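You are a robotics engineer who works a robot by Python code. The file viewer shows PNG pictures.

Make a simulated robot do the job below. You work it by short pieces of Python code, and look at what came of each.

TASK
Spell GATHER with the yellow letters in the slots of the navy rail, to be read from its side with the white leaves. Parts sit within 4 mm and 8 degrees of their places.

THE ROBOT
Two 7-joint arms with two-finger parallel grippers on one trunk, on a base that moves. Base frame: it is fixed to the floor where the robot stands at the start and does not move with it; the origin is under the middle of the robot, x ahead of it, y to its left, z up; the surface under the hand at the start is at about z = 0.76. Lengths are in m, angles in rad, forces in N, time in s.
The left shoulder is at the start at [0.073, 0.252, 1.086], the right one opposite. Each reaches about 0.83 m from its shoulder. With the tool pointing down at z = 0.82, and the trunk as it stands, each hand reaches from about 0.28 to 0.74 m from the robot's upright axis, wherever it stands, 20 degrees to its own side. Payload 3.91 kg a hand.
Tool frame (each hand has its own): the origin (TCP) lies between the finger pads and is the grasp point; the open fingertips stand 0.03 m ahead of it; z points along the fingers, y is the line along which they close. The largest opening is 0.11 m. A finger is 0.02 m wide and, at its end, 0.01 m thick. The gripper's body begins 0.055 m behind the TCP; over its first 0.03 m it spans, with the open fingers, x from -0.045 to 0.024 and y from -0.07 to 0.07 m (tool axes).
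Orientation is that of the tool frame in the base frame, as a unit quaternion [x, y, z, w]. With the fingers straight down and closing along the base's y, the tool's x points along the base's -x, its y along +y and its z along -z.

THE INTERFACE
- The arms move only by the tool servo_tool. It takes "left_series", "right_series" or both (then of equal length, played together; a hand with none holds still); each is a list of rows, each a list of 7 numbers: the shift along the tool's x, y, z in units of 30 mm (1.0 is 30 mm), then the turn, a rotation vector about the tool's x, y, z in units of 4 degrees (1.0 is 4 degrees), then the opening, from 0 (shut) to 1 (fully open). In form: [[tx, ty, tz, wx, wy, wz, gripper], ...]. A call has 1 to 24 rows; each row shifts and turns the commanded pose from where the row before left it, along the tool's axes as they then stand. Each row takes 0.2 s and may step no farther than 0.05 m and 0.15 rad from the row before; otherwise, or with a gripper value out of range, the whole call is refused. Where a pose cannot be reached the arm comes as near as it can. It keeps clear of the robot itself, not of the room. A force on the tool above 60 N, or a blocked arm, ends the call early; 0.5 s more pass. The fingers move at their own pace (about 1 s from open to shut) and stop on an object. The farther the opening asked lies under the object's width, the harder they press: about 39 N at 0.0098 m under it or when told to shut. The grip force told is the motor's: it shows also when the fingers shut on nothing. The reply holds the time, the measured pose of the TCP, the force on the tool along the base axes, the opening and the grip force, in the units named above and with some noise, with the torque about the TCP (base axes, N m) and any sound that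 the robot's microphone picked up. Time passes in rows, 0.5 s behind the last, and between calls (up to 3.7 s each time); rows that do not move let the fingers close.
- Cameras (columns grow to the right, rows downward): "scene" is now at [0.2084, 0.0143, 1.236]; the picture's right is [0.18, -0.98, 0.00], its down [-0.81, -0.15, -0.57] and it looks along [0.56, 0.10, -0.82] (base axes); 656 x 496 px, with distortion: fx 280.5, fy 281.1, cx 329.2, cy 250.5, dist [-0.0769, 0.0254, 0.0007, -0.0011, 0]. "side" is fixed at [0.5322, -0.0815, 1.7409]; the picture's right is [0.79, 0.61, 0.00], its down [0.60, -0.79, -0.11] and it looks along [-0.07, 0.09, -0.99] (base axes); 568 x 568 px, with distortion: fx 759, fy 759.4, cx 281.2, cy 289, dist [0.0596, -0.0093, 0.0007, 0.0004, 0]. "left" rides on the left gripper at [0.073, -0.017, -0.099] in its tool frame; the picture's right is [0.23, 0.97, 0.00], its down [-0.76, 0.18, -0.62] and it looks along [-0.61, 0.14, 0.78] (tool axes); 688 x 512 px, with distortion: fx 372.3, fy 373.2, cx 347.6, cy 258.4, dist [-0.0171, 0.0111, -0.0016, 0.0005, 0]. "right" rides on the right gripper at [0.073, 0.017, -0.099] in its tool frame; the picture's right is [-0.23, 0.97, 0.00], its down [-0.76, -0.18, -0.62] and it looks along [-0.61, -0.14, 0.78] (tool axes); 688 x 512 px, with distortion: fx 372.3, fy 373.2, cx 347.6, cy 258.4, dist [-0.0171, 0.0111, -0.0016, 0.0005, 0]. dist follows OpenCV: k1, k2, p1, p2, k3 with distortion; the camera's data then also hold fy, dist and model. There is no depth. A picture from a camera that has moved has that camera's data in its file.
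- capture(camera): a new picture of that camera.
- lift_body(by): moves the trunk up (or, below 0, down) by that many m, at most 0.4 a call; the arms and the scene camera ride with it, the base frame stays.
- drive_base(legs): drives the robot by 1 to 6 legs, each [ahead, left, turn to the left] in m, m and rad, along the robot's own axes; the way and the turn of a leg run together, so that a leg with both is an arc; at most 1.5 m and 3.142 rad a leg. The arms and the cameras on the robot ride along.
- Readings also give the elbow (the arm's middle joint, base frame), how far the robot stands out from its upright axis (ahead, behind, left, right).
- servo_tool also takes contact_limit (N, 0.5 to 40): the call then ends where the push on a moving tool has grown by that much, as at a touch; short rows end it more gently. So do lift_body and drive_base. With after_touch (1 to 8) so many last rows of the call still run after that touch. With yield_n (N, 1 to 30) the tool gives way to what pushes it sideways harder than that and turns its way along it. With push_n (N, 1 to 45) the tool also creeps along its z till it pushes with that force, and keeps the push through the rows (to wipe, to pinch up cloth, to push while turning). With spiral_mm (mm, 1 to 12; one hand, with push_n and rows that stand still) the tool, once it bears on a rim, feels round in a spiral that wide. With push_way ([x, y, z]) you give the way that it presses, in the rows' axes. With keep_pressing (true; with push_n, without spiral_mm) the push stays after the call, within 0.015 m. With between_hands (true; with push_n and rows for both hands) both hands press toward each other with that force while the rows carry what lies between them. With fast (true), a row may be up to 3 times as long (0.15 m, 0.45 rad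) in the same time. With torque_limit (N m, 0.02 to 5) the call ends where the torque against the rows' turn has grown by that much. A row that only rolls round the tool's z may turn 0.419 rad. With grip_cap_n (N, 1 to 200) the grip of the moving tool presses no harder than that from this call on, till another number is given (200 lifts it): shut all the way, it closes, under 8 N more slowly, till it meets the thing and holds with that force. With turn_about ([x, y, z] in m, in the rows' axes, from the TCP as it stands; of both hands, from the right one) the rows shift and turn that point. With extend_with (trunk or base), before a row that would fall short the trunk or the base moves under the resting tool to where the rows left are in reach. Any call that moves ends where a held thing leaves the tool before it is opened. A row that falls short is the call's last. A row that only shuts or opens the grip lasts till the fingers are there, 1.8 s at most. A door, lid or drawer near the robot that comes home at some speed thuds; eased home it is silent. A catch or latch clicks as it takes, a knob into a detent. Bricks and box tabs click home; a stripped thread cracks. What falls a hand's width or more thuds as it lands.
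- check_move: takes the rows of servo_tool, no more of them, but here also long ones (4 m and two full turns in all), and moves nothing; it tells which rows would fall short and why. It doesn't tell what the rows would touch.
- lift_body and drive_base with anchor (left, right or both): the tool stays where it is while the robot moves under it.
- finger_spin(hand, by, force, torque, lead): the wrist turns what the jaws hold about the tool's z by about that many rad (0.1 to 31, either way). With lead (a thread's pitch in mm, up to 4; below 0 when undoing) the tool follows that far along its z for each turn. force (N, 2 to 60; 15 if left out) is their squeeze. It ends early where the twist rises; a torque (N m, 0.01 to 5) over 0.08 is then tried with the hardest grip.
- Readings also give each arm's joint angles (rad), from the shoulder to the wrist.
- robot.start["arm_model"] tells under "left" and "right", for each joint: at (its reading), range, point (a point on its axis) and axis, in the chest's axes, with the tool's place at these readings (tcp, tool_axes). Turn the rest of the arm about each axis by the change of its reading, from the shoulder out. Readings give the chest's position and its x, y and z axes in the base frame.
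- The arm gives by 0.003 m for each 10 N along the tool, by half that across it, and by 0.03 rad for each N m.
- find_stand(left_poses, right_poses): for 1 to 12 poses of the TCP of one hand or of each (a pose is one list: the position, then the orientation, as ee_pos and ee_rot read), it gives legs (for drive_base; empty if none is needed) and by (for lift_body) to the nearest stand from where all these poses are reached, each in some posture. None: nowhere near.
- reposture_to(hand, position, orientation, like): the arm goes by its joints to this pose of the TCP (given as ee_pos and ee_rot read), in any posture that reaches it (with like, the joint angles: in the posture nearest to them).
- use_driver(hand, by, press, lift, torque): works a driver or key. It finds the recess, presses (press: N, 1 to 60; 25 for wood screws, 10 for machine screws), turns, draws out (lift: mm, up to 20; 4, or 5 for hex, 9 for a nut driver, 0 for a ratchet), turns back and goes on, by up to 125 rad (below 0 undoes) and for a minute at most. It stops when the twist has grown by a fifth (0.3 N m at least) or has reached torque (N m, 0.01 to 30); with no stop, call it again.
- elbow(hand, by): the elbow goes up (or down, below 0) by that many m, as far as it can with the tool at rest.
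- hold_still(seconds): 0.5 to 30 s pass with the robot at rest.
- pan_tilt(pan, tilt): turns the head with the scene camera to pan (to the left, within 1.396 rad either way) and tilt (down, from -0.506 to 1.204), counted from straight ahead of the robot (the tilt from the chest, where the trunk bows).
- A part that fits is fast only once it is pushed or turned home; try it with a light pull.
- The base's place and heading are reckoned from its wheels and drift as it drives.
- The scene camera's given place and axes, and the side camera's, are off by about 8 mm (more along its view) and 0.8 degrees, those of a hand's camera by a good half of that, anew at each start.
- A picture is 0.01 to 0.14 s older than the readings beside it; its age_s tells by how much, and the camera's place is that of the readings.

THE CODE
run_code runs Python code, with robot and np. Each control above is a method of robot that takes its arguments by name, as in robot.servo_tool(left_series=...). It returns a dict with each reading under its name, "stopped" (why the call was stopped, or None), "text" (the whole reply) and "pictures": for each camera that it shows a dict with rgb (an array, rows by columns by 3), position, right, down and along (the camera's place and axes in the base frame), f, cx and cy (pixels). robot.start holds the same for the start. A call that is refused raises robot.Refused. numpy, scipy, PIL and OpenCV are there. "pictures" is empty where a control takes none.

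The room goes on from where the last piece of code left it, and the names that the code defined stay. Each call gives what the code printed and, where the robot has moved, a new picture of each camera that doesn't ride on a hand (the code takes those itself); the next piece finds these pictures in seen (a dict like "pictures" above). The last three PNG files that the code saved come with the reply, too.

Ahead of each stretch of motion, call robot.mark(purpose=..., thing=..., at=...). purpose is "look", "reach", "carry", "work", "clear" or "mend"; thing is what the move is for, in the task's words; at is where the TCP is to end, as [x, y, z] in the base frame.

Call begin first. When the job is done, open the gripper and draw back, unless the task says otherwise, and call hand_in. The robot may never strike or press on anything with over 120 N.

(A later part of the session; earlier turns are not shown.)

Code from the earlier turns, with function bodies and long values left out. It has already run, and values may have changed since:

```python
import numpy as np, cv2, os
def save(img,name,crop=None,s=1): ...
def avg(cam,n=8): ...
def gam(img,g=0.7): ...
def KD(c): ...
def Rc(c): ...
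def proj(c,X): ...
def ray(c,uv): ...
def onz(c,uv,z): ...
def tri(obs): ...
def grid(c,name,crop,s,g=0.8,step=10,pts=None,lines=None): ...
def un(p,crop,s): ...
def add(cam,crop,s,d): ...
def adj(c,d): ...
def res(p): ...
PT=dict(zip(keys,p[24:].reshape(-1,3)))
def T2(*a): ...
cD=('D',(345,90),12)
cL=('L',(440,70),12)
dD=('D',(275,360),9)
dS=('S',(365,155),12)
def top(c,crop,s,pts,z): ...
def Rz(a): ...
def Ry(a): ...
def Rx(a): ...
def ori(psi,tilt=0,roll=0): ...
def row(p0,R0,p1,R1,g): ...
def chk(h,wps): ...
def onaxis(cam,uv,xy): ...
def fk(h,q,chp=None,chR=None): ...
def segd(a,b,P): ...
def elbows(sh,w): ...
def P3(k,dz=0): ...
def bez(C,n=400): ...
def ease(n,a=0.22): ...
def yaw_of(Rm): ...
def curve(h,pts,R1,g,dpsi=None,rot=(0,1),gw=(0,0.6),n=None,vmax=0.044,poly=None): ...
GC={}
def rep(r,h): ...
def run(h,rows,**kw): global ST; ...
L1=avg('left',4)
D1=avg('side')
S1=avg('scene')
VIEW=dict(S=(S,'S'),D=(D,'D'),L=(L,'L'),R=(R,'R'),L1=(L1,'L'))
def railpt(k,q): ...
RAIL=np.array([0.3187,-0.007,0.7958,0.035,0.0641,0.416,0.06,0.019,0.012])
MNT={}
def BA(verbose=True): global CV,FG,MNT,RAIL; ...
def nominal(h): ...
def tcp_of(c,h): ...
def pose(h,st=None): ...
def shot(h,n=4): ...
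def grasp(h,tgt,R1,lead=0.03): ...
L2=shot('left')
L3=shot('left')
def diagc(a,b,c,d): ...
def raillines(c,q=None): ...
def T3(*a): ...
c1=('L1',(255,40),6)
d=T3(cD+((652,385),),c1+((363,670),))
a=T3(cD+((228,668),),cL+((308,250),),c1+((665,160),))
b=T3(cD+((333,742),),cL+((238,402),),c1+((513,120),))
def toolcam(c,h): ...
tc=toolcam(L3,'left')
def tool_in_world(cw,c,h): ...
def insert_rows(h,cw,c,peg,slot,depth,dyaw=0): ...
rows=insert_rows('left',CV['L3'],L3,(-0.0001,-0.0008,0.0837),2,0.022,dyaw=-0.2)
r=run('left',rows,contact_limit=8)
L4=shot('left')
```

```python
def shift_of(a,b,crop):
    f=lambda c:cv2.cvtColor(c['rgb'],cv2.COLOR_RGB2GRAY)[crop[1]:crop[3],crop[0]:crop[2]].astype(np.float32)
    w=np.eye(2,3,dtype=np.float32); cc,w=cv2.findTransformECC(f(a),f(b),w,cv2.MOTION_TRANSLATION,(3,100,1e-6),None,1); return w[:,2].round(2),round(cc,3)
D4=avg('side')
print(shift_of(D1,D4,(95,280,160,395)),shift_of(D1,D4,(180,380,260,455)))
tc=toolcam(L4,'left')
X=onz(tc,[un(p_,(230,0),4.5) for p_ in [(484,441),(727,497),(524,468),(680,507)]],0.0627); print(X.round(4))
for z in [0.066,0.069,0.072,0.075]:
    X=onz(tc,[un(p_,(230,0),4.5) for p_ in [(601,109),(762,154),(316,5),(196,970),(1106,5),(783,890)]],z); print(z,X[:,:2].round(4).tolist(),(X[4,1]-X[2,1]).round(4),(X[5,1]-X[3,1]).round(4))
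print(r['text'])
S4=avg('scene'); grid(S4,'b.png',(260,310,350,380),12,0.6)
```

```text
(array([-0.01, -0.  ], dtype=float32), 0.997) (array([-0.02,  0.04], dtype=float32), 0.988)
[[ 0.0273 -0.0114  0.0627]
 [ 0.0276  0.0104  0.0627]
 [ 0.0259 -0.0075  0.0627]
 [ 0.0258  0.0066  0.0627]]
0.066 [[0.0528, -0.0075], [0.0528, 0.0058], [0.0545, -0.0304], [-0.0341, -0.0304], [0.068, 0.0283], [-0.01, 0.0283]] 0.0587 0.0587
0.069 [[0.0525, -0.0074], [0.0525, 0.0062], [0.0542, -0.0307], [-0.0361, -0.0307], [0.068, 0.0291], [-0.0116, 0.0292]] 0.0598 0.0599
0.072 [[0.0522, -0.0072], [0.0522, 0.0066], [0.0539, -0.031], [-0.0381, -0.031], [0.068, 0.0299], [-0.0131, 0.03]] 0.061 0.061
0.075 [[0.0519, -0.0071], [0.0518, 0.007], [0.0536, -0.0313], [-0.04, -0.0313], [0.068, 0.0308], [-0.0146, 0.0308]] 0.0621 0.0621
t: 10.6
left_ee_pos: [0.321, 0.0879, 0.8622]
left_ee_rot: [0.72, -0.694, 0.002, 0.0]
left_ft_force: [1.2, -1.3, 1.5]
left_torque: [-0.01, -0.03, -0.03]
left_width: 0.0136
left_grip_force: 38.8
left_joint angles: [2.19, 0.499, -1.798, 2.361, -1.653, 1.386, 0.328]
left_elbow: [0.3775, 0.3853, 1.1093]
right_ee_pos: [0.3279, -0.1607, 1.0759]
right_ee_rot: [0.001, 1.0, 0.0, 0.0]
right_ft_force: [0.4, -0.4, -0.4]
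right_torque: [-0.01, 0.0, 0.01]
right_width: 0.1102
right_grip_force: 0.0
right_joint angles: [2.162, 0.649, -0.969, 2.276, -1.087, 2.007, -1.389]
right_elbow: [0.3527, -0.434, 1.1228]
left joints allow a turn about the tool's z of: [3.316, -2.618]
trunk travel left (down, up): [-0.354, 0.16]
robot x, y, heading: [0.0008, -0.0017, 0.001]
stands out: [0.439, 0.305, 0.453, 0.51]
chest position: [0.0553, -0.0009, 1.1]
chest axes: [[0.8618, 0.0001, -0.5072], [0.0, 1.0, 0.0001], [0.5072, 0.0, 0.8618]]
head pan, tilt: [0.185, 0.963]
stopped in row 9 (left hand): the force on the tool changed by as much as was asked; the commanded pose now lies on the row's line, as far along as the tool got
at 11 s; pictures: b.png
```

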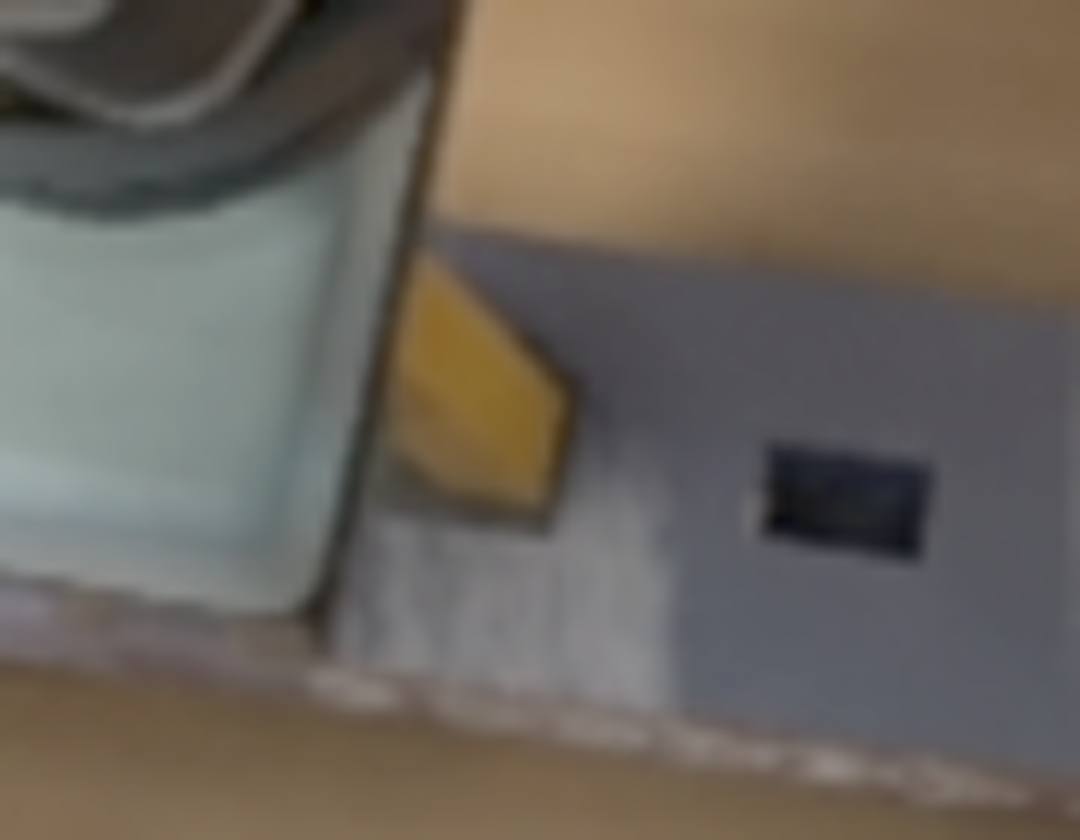

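```python
tc=toolcam(L2,'left')
for z in [0.0627,0.065,0.067,0.069]: print(z,onz(tc,[un(p_,(300,80),10) for p_ in [(912,308),(897,262),(378,178),(388,150)]],z)[:,:2].round(4).tolist())
robot.mark(purpose='work',thing='press letter A home in slot 2',at=[0.321,0.087,0.857])
r=run('left',[[0]*6+[0.0]]*4,push_n=14)
print(r['text'].split('head pan')[1])
L5=shot('left'); print(L5['tcp'][0],yaw_of(L5['tcp'][1])); grid(L5,'a.png',(230,0,500,300),4.5,0.6,lines=raillines(adj(L5,MNT['L'])))
```

```text
0.0627 [[0.0274, 0.0102], [0.029, 0.0092], [0.0274, -0.0113], [0.0285, -0.0112]]
0.065 [[0.0268, 0.0106], [0.0284, 0.0095], [0.0268, -0.0113], [0.0279, -0.0111]]
0.067 [[0.0263, 0.011], [0.0278, 0.0098], [0.0262, -0.0112], [0.0273, -0.0111]]
0.069 [[0.0257, 0.0113], [0.0273, 0.0102], [0.0257, -0.0112], [0.0268, -0.011]]
left t 11.6 stopped None p [0.321  0.0877 0.862 ] yaw 92.11 z [ 2.8e-03  1.0e-04 -1.0e+00] F [2.4, -1.3, 12.8] T [0.13, -0.01, -0.03] w 0.0136 gf 39.0 elb [0.3813, 0.3854, 1.1076] q [2.189, 0.496, -1.796, 2.358, -1.651, 1.389, 0.326] chest [0.0551, -0.0011, 1.1]
{'left_mean force': [1.19, -1.9, 10.25], 'right_mean force': [-0.32, 0.03, 0.04], "left joints allow a turn about the tool's z of": [3.316, -2.618]}
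, tilt: [0.185, 0.963]
[0.32051792 0.08741973 0.86041893] 92.1690298118305
at 12 s; pictures: scene, side, a.png
```

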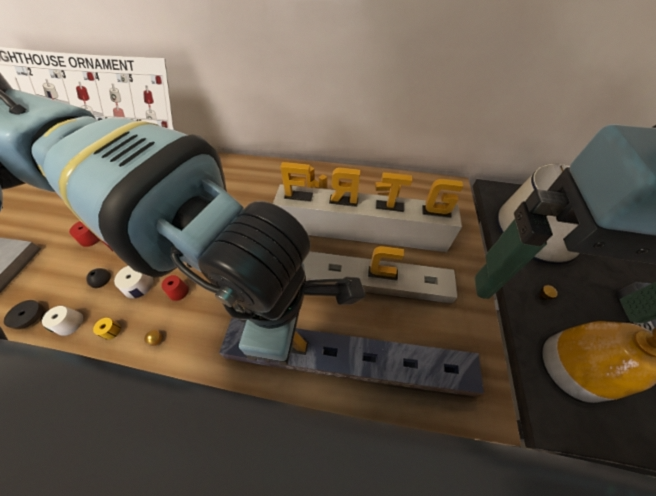

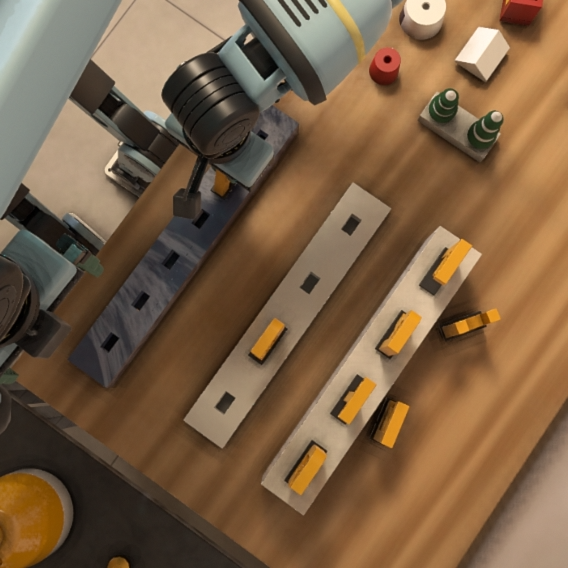

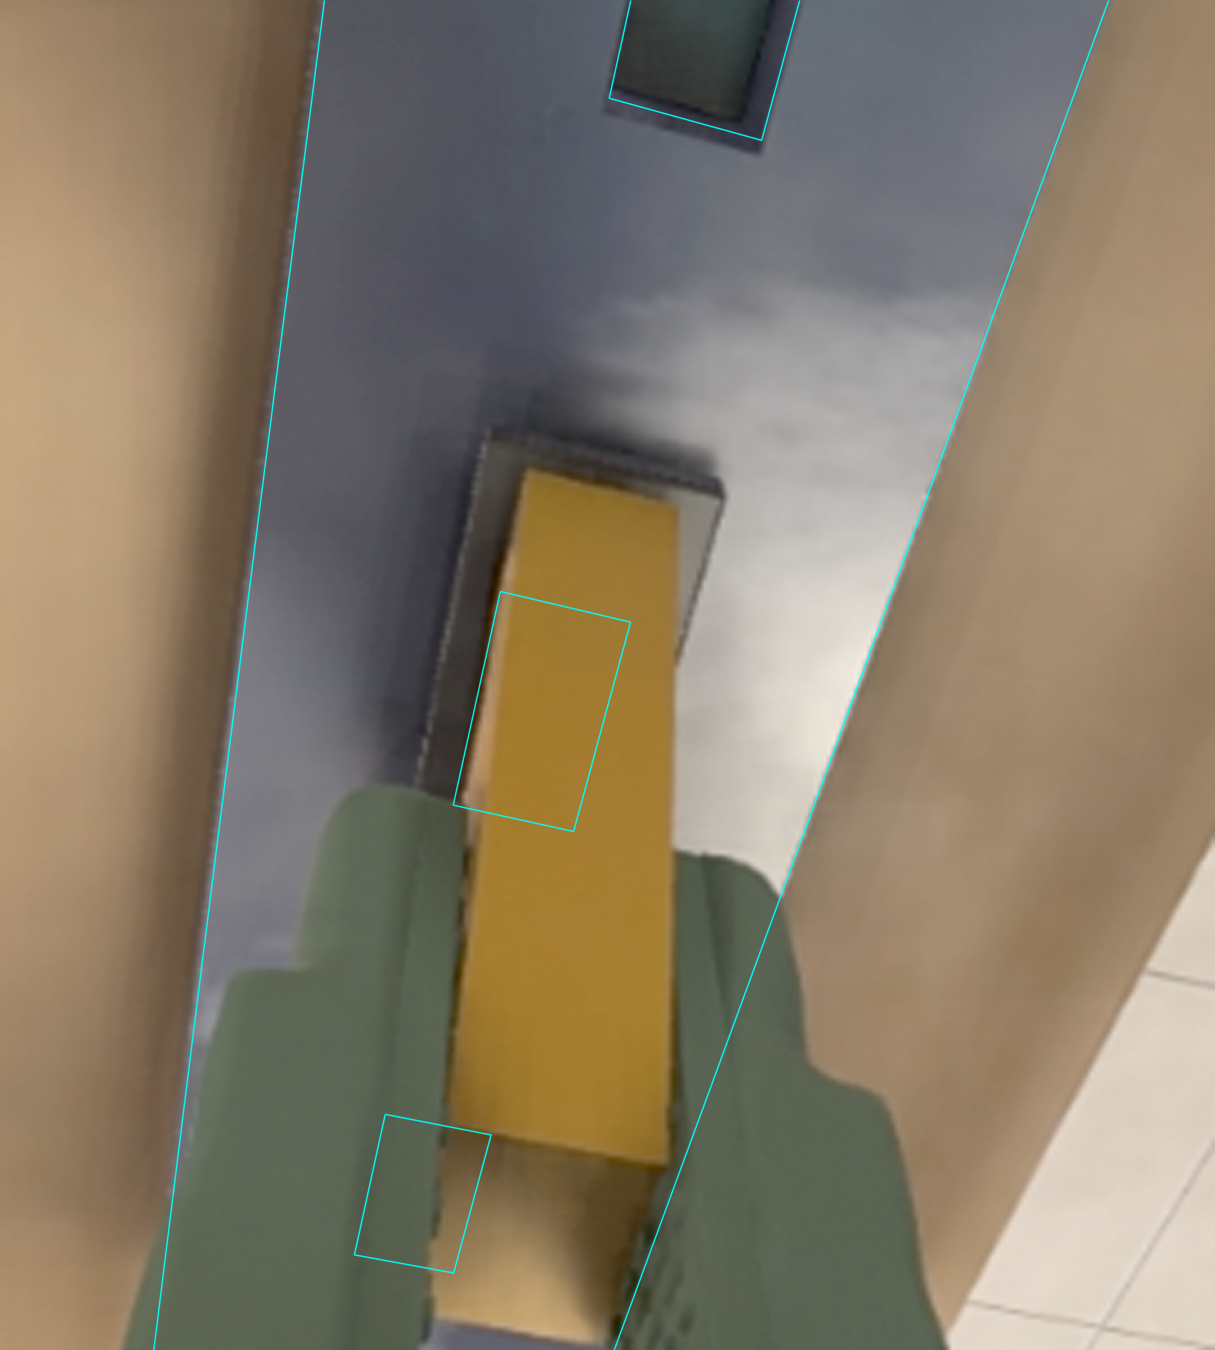

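```python
c=CV['L3']; top_=railpt('r3NL',RAIL)
for d in [0.008,0.012,0.016,0.02,0.024]:
    print(d,((proj(c,top_-[0,0,d])[0]-[270,0]+.5)*7-.5).round(0),((proj(c,railpt('r3FL',RAIL)-[0,0,d])[0]-[270,0]+.5)*7-.5).round(0))
print('low slot');c=CV['L3'];X=onz(c,[un(p_,(0,0),2.2) for p_ in [(31,260),(103,275),(129,374),(64,360)]],PT['lNL'][2]); print(np.linalg.norm(X-np.roll(X,1,0),axis=1))
print(onaxis(c,un((116,331),(0,0),2.2),X[3,:2]),PT['lNL'], onaxis(c,un((286,454),(0,0),2.2),PT['lNL'][:2]), onaxis(CV['L1'],un((134,297),(500,0),7),railpt('rFL',RAIL)[:2]))
print('T top');T3(dD+((820,152),),dS+((215,260),),('L',(170,190),6,(178,312)));T3(dD+((915,220),),dS+((222,200),),('L',(170,190),6,(168,378)))
print('F top');T3(('D',(365,230),9,(965,140)),('L',(170,190),6,(1222,540)));T3(('D',(365,230),9,(872,75)),('L',(170,190),6,(1232,487)))
print(PT['tNL'],PT['tNR'],PT['tFL'])
print('C top');T3(('D',(250,200),4,(47,643)),('L',(50,10),4,(430,387)),('R',(260,0),3.5,(742,793)));T3(('D',(250,200),4,(3,608)),('L',(50,10),4,(425,325)),('R',(260,0),3.5,(738,752)))
grid(L5,'a.png',(330,0,430,130),10,0.5)
```

```text
0.008 [858. 173.] [658. 117.]
0.012 [853. 165.] [657. 110.]
0.016 [848. 157.] [655. 103.]
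0.02 [843. 149.] [654.  96.]
0.024 [839. 142.] [653.  90.]
low slot
[0.02499841 0.01535325 0.02540816 0.01502386]
[0.48674048 0.14812785 0.76375983] [0.4487916  0.18048865 0.7833582 ] [0.4488235  0.18046705 0.75757905] [0.34705497 0.19871949 0.75737521]
T top
[ 0.6    -0.0184  0.917 ] [[0.6, -0.0], [-0.5, 0.1], [-1.3, -0.4]]
[ 0.6133 -0.0188  0.9182] [[-0.0, 0.3], [-0.3, -0.3], [-0.1, -0.6]]
F top
[0.606  0.1662 0.9191] [[0.2, -0.2], [-0.3, -0.1]]
[0.5922 0.1647 0.921 ] [[-0.2, 0.2], [0.2, 0.1]]
[0.56852394 0.18449581 0.84368804] [ 0.58239294 -0.18446325  0.84365774] [0.62770747 0.18717584 0.84366511]
C top
[ 0.4967 -0.0725  0.8581] [[-0.5, -1.0], [0.7, 1.1], [-1.2, 0.3]]
[ 0.4815 -0.0726  0.8593] [[0.0, -0.2], [-0.0, 0.2], [-0.2, -0.0]]
at 12 s; pictures: a.png
```

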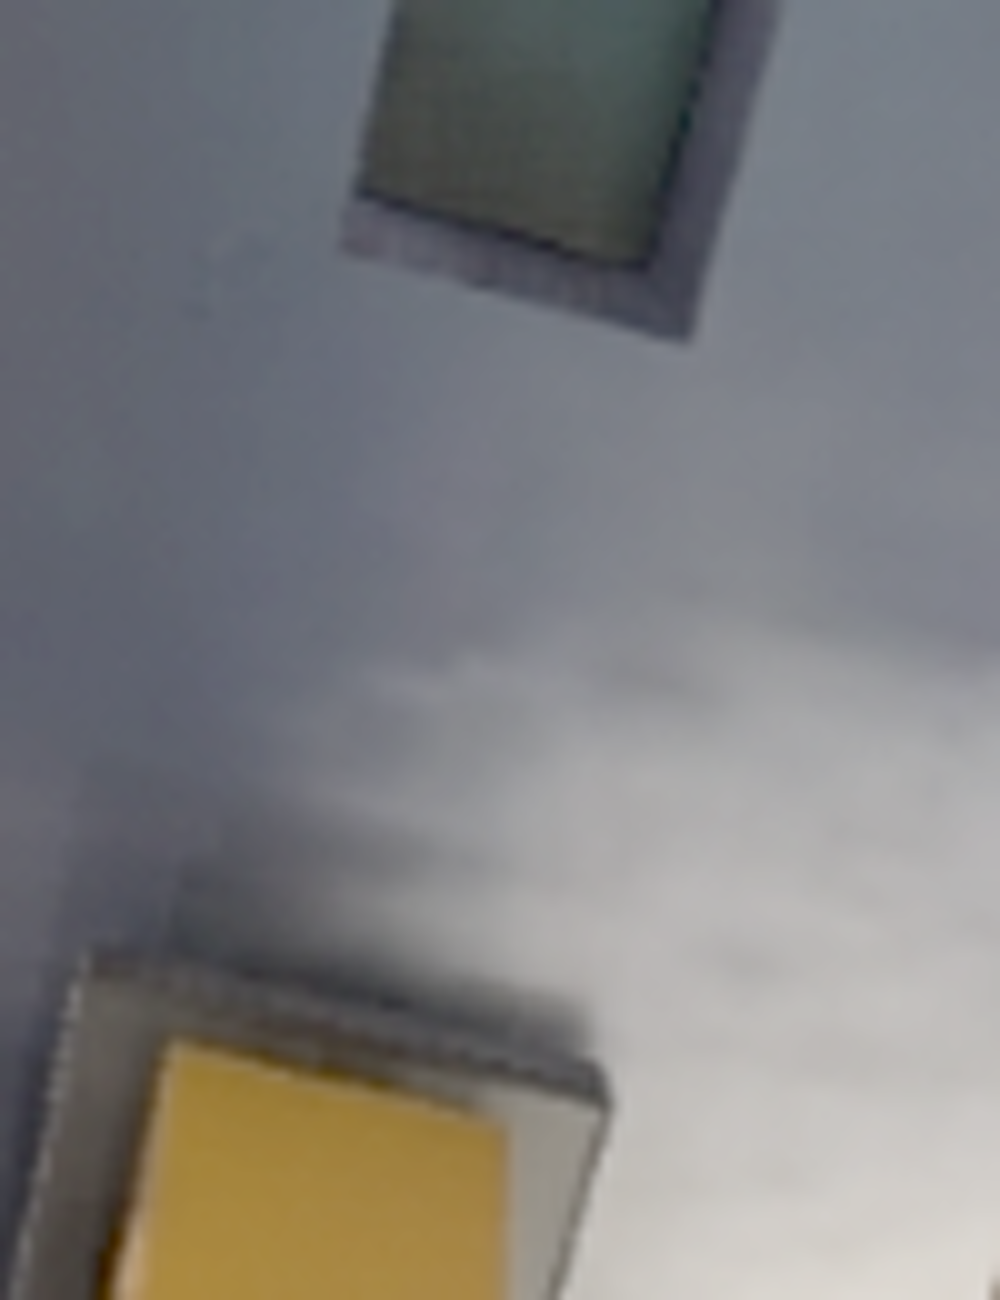

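```python
def boxlines(c,tp,tR,lo,hi):
    C=np.array([[x,y,z] for x in (lo[0],hi[0]) for y in (lo[1],hi[1]) for z in (lo[2],hi[2])]); U=proj(c,tp+C@tR.T)
    return [(U[i],U[j]) for i in range(8) for j in range(i) if bin(i^j).count('1')==1]
tp,tR=L1['tcp']
grid(D1,'a.png',(330,0,490,150),8,0.6,lines=boxlines(CV['D'],tp,tR,(-0.045,-0.05,-0.095),(0.024,0.05,-0.055)))
grid(S1,'b.png',(90,120,260,270),8,0.6,lines=boxlines(adj(S1,MNT['S']),tp,tR,(-0.045,-0.05,-0.095),(0.024,0.05,-0.055)))
def top2(crop,s,pts,z): return onz(CV['D'],[un(p,crop,s) for p in pts],z)
ZT=0.8528
X=top2((365,230),9,[(1087,738),(1180,705),(1222,800),(1128,838),(812,845),(900,812),(942,903),(850,940)],ZT); d=X[:4].mean(0)-X[4:].mean(0); Hc=X.mean(0);Hy=np.degrees(np.arctan2(-d[0],d[1])); print('H',Hc,Hy)
X=top2((275,360),9,[(1112,368),(1215,415),(1052,800),(952,752)],ZT); d=X[0]+X[1]-X[2]-X[3]; Ec=X.mean(0);Ey=np.degrees(np.arctan2(-d[0],d[1])); print('E',Ec,Ey)
X=top2((275,360),9,[(820,152),(915,220),(662,585),(566,512)],0.9195); d=X[0]+X[1]-X[2]-X[3]; Tc=X.mean(0);Ty=np.degrees(np.arctan2(-d[0],d[1])); print('T',Tc,Ty)
print('F',top2((365,230),9,[(872,75),(965,140),(715,500)],0.9195))
X=top2((365,230),9,[(330,720),(225,1165),(92,1065)],0.848); Rcn=(X[0]+X[1])/2; print('R',Rcn,X)
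X=top2((275,360),9,[(333,720),(472,825),(83,1085)],0.848); Gc=(X[1]+X[2])/2; print('G',Gc,X)
```

```text
H [0.66952888 0.1166558  0.8528    ] -31.904673179084035
E [ 0.6638457  -0.03751013  0.8528    ] 13.320643863142143
T [ 0.60688803 -0.04495421  0.9195    ] 1.6417728187476202
F [[0.59232064 0.16543786 0.9195    ]
 [0.60592245 0.16574772 0.9195    ]
 [0.60785425 0.11178482 0.9195    ]]
R [0.60355616 0.04689982 0.848     ] [[0.59180398 0.07440227 0.848     ]
 [0.61530835 0.01939737 0.848     ]
 [0.59394898 0.01930281 0.848     ]]
G [ 0.6108035  -0.13722364  0.848     ] [[ 0.59873759 -0.10964376  0.848     ]
 [ 0.62073478 -0.10929716  0.848     ]
 [ 0.60087222 -0.16515012  0.848     ]]
at 12 s; pictures: a.png, b.png
```

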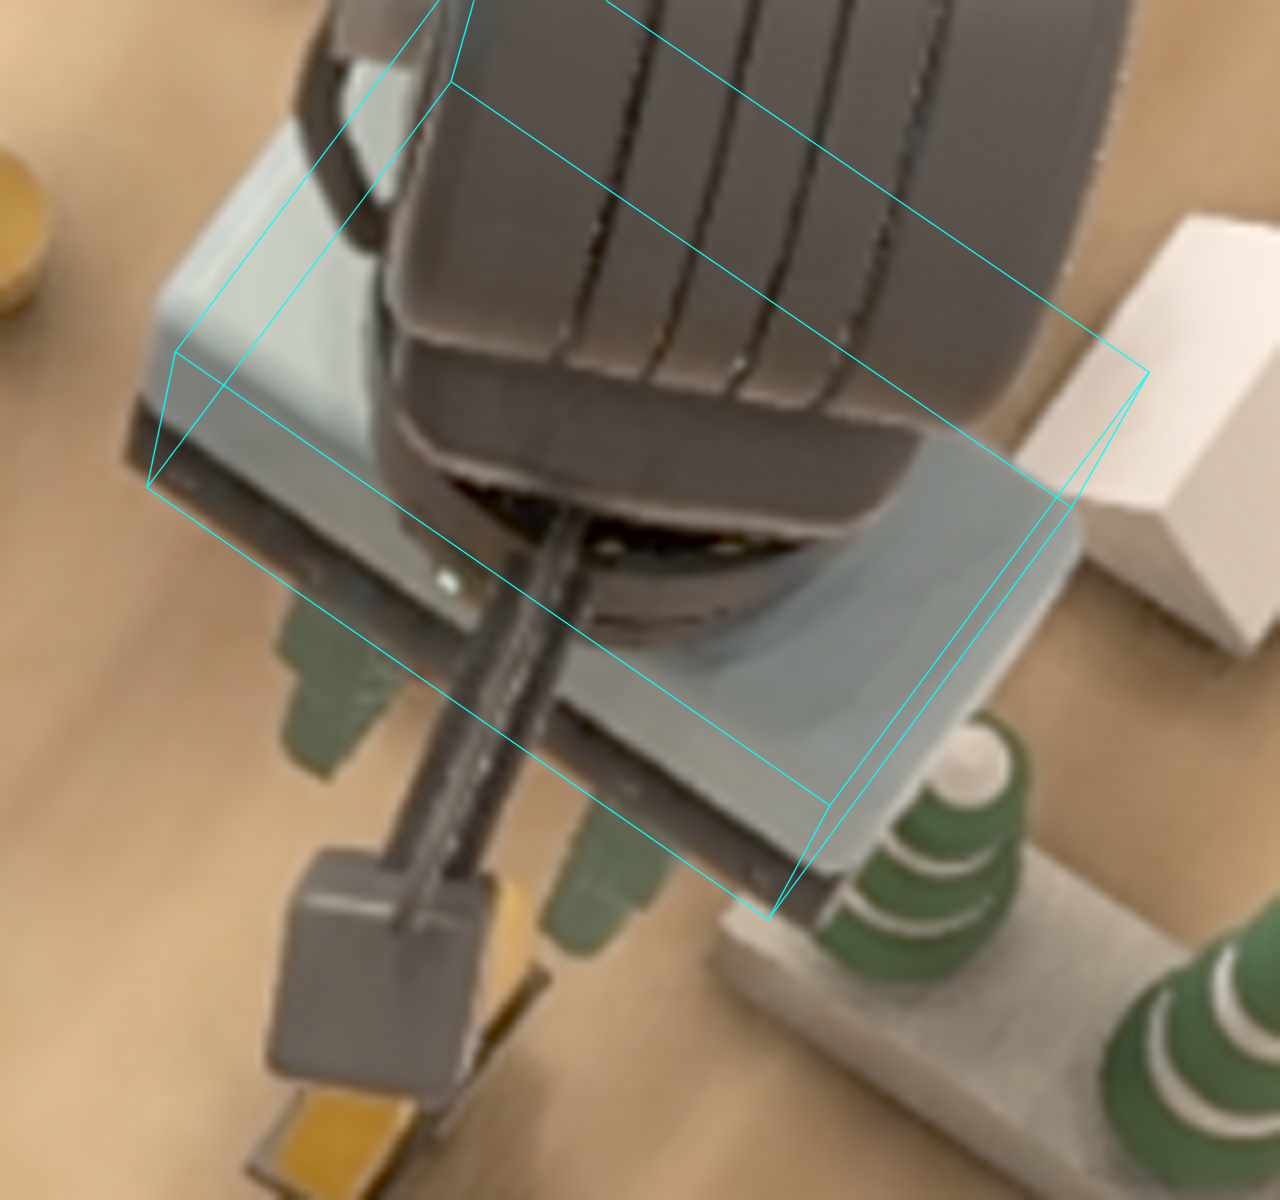

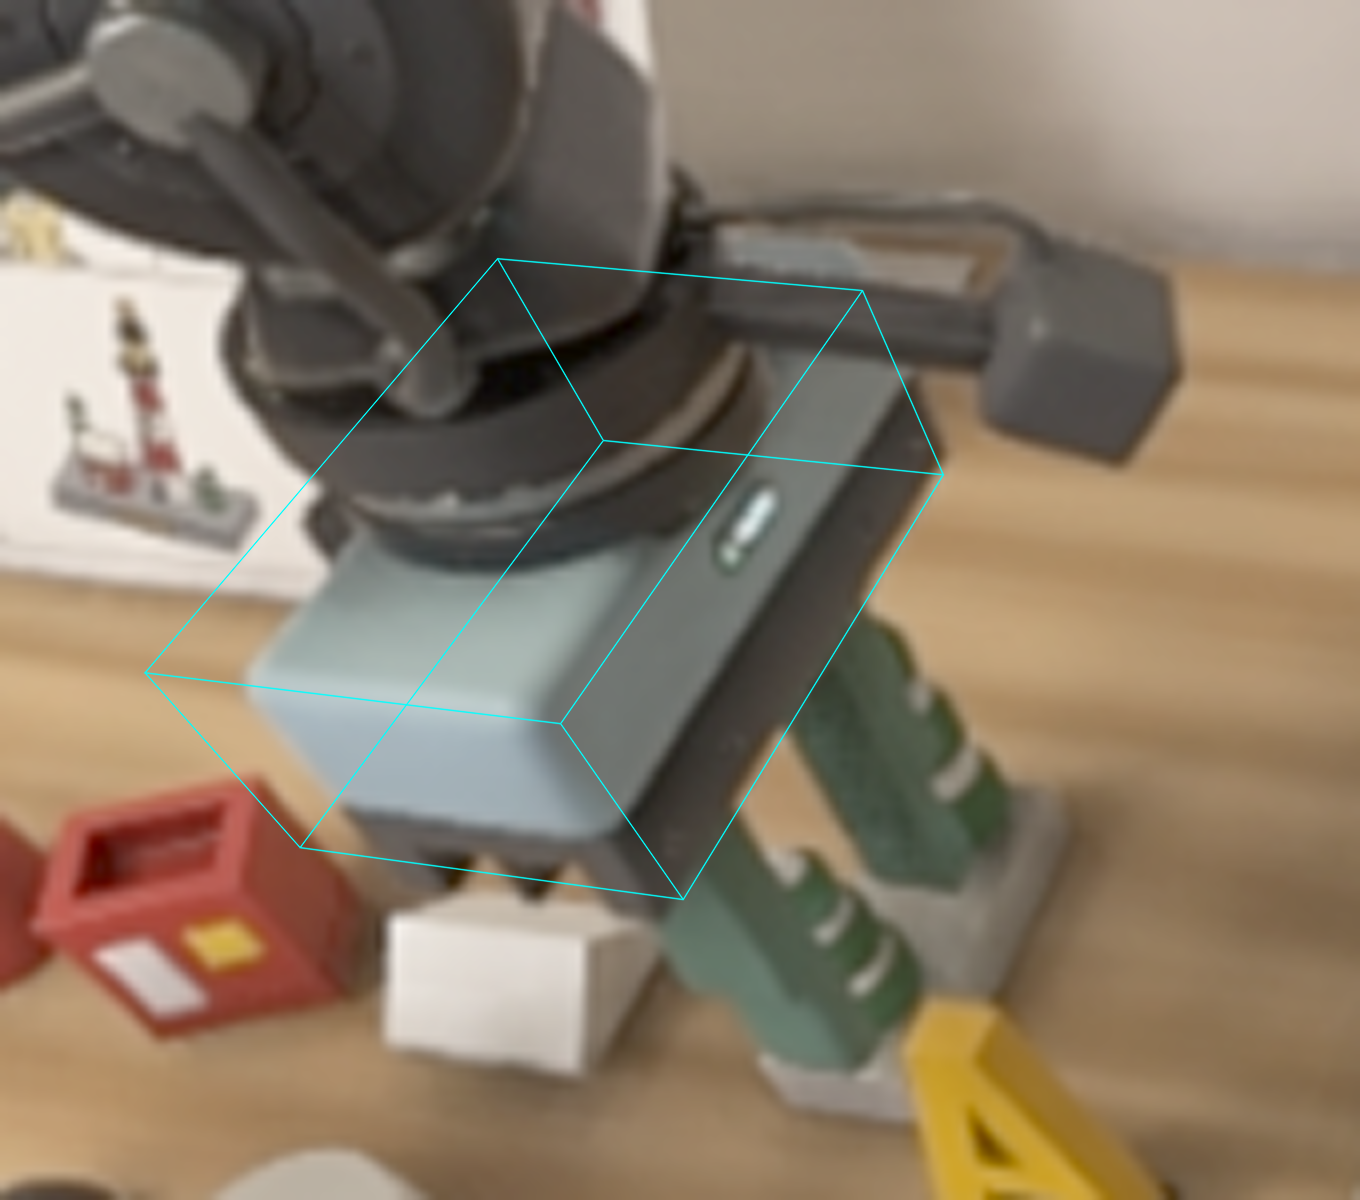

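```python
wH=Rz(Hy)@[0,1,0]; tH=Hc+0.017*wH; tH[2]=0.843
pre=tH+[0,0,0.068]
p0,Ra=pose('left')
def polyline(pts,rad=0.05):
    pts=[np.array(p,float) for p in pts]; out=[pts[0][None]]
    for i in range(1,len(pts)-1):
        a,b,c=pts[i-1:i+2]; r=rad[i-1] if hasattr(rad,'__len__') else (rad,rad)
        out.append(bez([b+(a-b)/np.linalg.norm(a-b)*r[0],b,b+(c-b)/np.linalg.norm(c-b)*r[1]],60))
    out.append(pts[-1][None]); return np.vstack(out)
B=polyline([p0,[p0[0],p0[1],0.965],[pre[0],pre[1],0.985],pre],[(0.055,0.12),(0.07,0.045)])
GC['left']=0.3
rows,P_=curve('left',None,ori(90+Hy),0.3,rot=(0.25,0.85),poly=B,vmax=0.046)
print(len(rows),P_.round(3),robot.check_move(left_series=rows)['text'])
robot.mark(purpose='clear',thing='letter A',at=[0.321,0.087,0.92])
r=run('left',[[0]*6+[0.3]])
robot.mark(purpose='reach',thing='letter H',at=tH.tolist())
p0,Ra=pose('left'); B=polyline([p0,[p0[0],p0[1],0.965],[pre[0],pre[1],0.985],pre],[(0.055,0.12),(0.07,0.045)])
rows,P_=curve('left',None,ori(90+Hy),0.3,rot=(0.25,0.85),poly=B,vmax=0.046)
r=run('left',rows)
L6=shot('left'); print(pre,L6['tcp'][0],yaw_of(L6['tcp'][1])); grid(L6,'a.png',(0,0,688,400),2.2)
```

```text
13 [[0.321 0.087 0.875]
 [0.321 0.087 0.904]
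 [0.336 0.089 0.943]
 [0.376 0.094 0.963]
 [0.42  0.1   0.97 ]
 [0.465 0.105 0.973]
 [0.51  0.11  0.976]
 [0.554 0.116 0.978]
 [0.599 0.121 0.981]
 [0.644 0.127 0.979]
 [0.676 0.131 0.954]
 [0.679 0.131 0.925]
 [0.679 0.131 0.911]] every row is in reach
left t 12.7 stopped None p [0.321  0.0876 0.8621] yaw 92.11 z [ 2.8e-03  1.0e-04 -1.0e+00] F [0.1, 0.5, 0.5] T [0.03, 0.03, -0.01] w 0.0326 gf 0.0 elb [0.3796, 0.3834, 1.108] q [2.189, 0.496, -1.796, 2.36, -1.651, 1.391, 0.328] chest [0.0553, -0.0008, 1.1]
{'left_mean force': [0.38, -0.31, 0.25], 'right_mean force': [0.05, 0.31, 0.05], "left joints allow a turn about the tool's z of": [3.316, -2.618]}
left t 15.8 stopped None p [0.6798 0.1326 0.9034] yaw 58.05 z [-0.0091  0.0041 -0.9999] F [-1.1, 0.9, 0.5] T [-0.05, 0.02, -0.02] w 0.0326 gf 0.0 elb [0.405, 0.2679, 1.1014] q [2.114, 0.138, -1.627, 0.698, -1.517, 1.56, -1.569] chest [0.0533, 0.0006, 1.1042]
{"left joints allow a turn about the tool's z of": [1.396, -4.538]}
[0.67851351 0.13108759 0.911     ] [0.67923828 0.13081144 0.90199032] 58.140511558257195
at 16 s; pictures: scene, side, a.png
```

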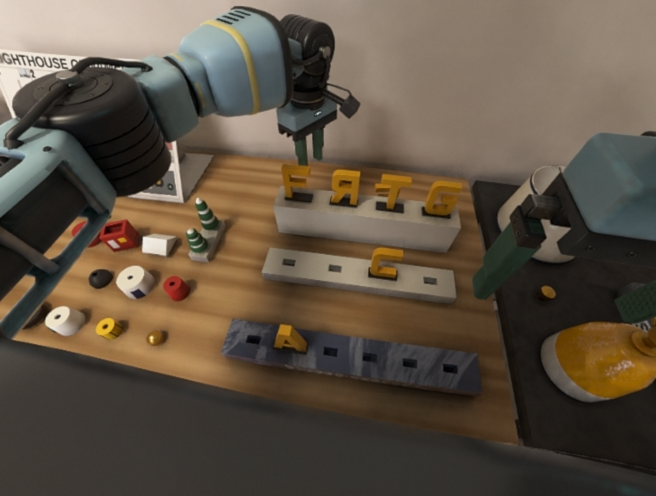

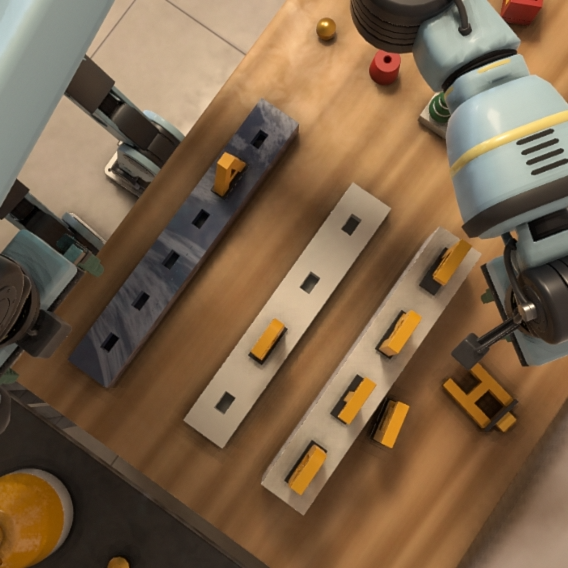

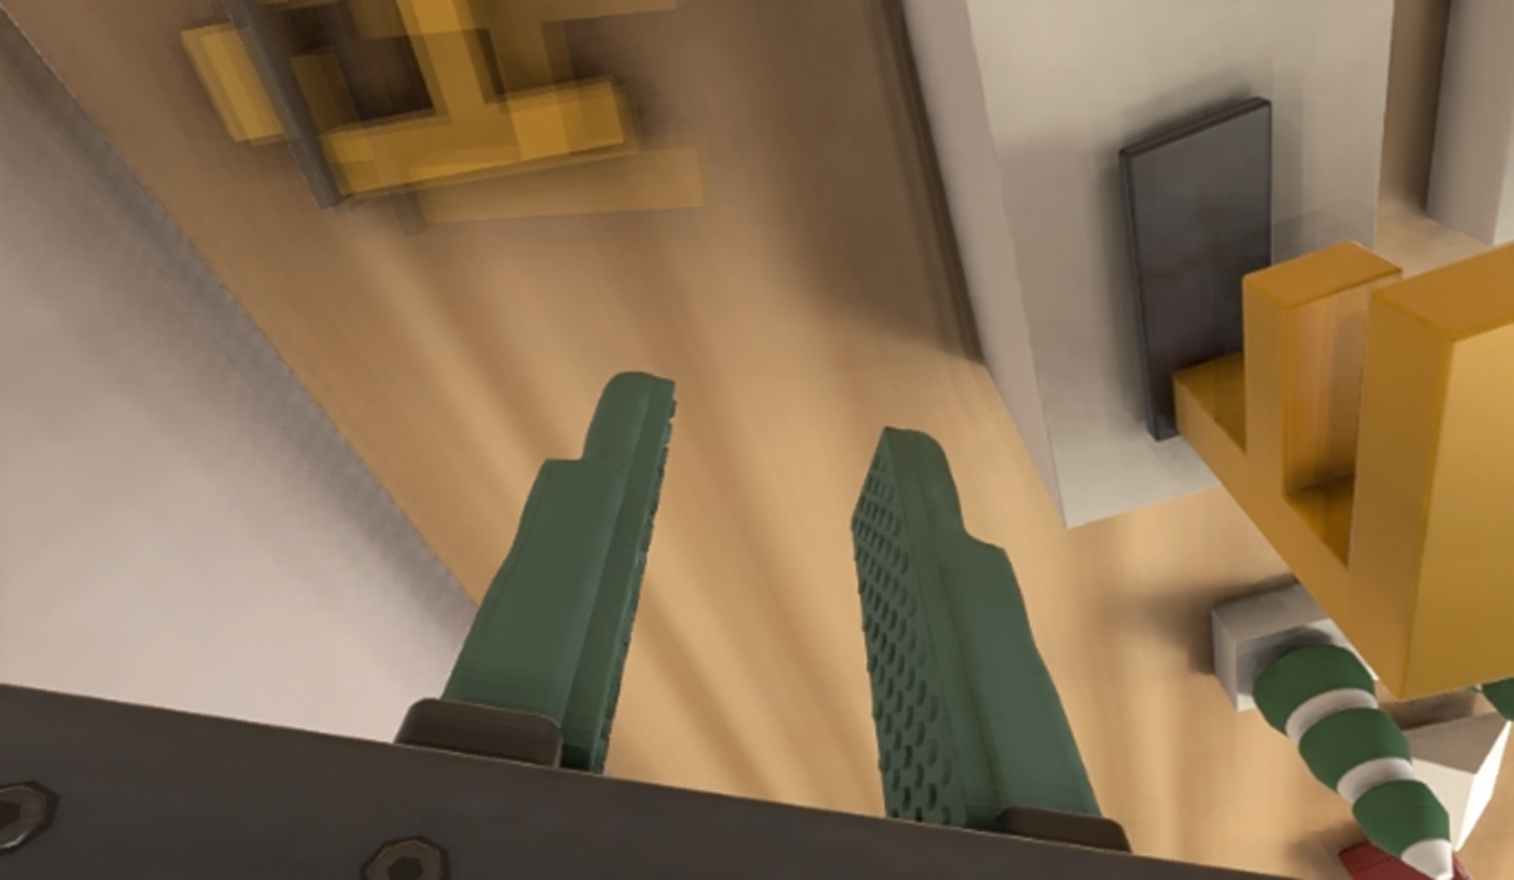

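```python
print(r['text'])
L6=shot('left'); print(L6['tcp'][0],yaw_of(L6['tcp'][1]),L6['tcp'][1][:,2]); grid(L6,'a.png',(0,0,688,400),2.2)
D6=avg('side'); grid(D6,'b.png',(360,230,568,470),6,0.7)
S6=avg('scene'); grid(S6,'c.png',(240,90,480,240),6,0.7); print(S6['position'],S6['along'])
```

```text
t: 15.8
left_ee_pos: [0.6798, 0.1326, 0.9034]
left_ee_rot: [-0.485, 0.874, 0.004, -0.003]
left_ft_force: [-1.1, 0.9, 0.5]
left_torque: [-0.05, 0.02, -0.02]
left_width: 0.0326
left_grip_force: 0.0
left_joint angles: [2.114, 0.138, -1.627, 0.698, -1.517, 1.56, -1.569]
left_elbow: [0.405, 0.2679, 1.1014]
right_ee_pos: [0.3278, -0.1606, 1.076]
right_ee_rot: [0.001, 1.0, 0.0, 0.0]
right_ft_force: [-0.2, 0.2, -0.1]
right_torque: [0.0, 0.0, -0.01]
right_width: 0.1102
right_grip_force: 0.1
right_joint angles: [2.147, 0.653, -0.976, 2.283, -1.1, 2.002, -1.395]
right_elbow: [0.3464, -0.4355, 1.1243]
left joints allow a turn about the tool's z of: [1.396, -4.538]
trunk travel left (down, up): [-0.354, 0.16]
robot x, y, heading: [0.0008, -0.0017, 0.001]
stands out: [0.741, 0.304, 0.336, 0.511]
chest position: [0.0533, 0.0006, 1.1042]
chest axes: [[0.8648, 0.0, -0.5021], [0.0, 1.0, 0.0], [0.5021, 0.0, 0.8648]]
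head pan, tilt: [0.185, 0.963]
[0.67923828 0.13081144 0.90199032] 58.140511558257195 [-0.01065597  0.00339364 -0.99993746]
[0.2057 0.0143 1.2453] [ 0.5615  0.105  -0.8208]
at 16 s; pictures: a.png, b.png, c.png
```

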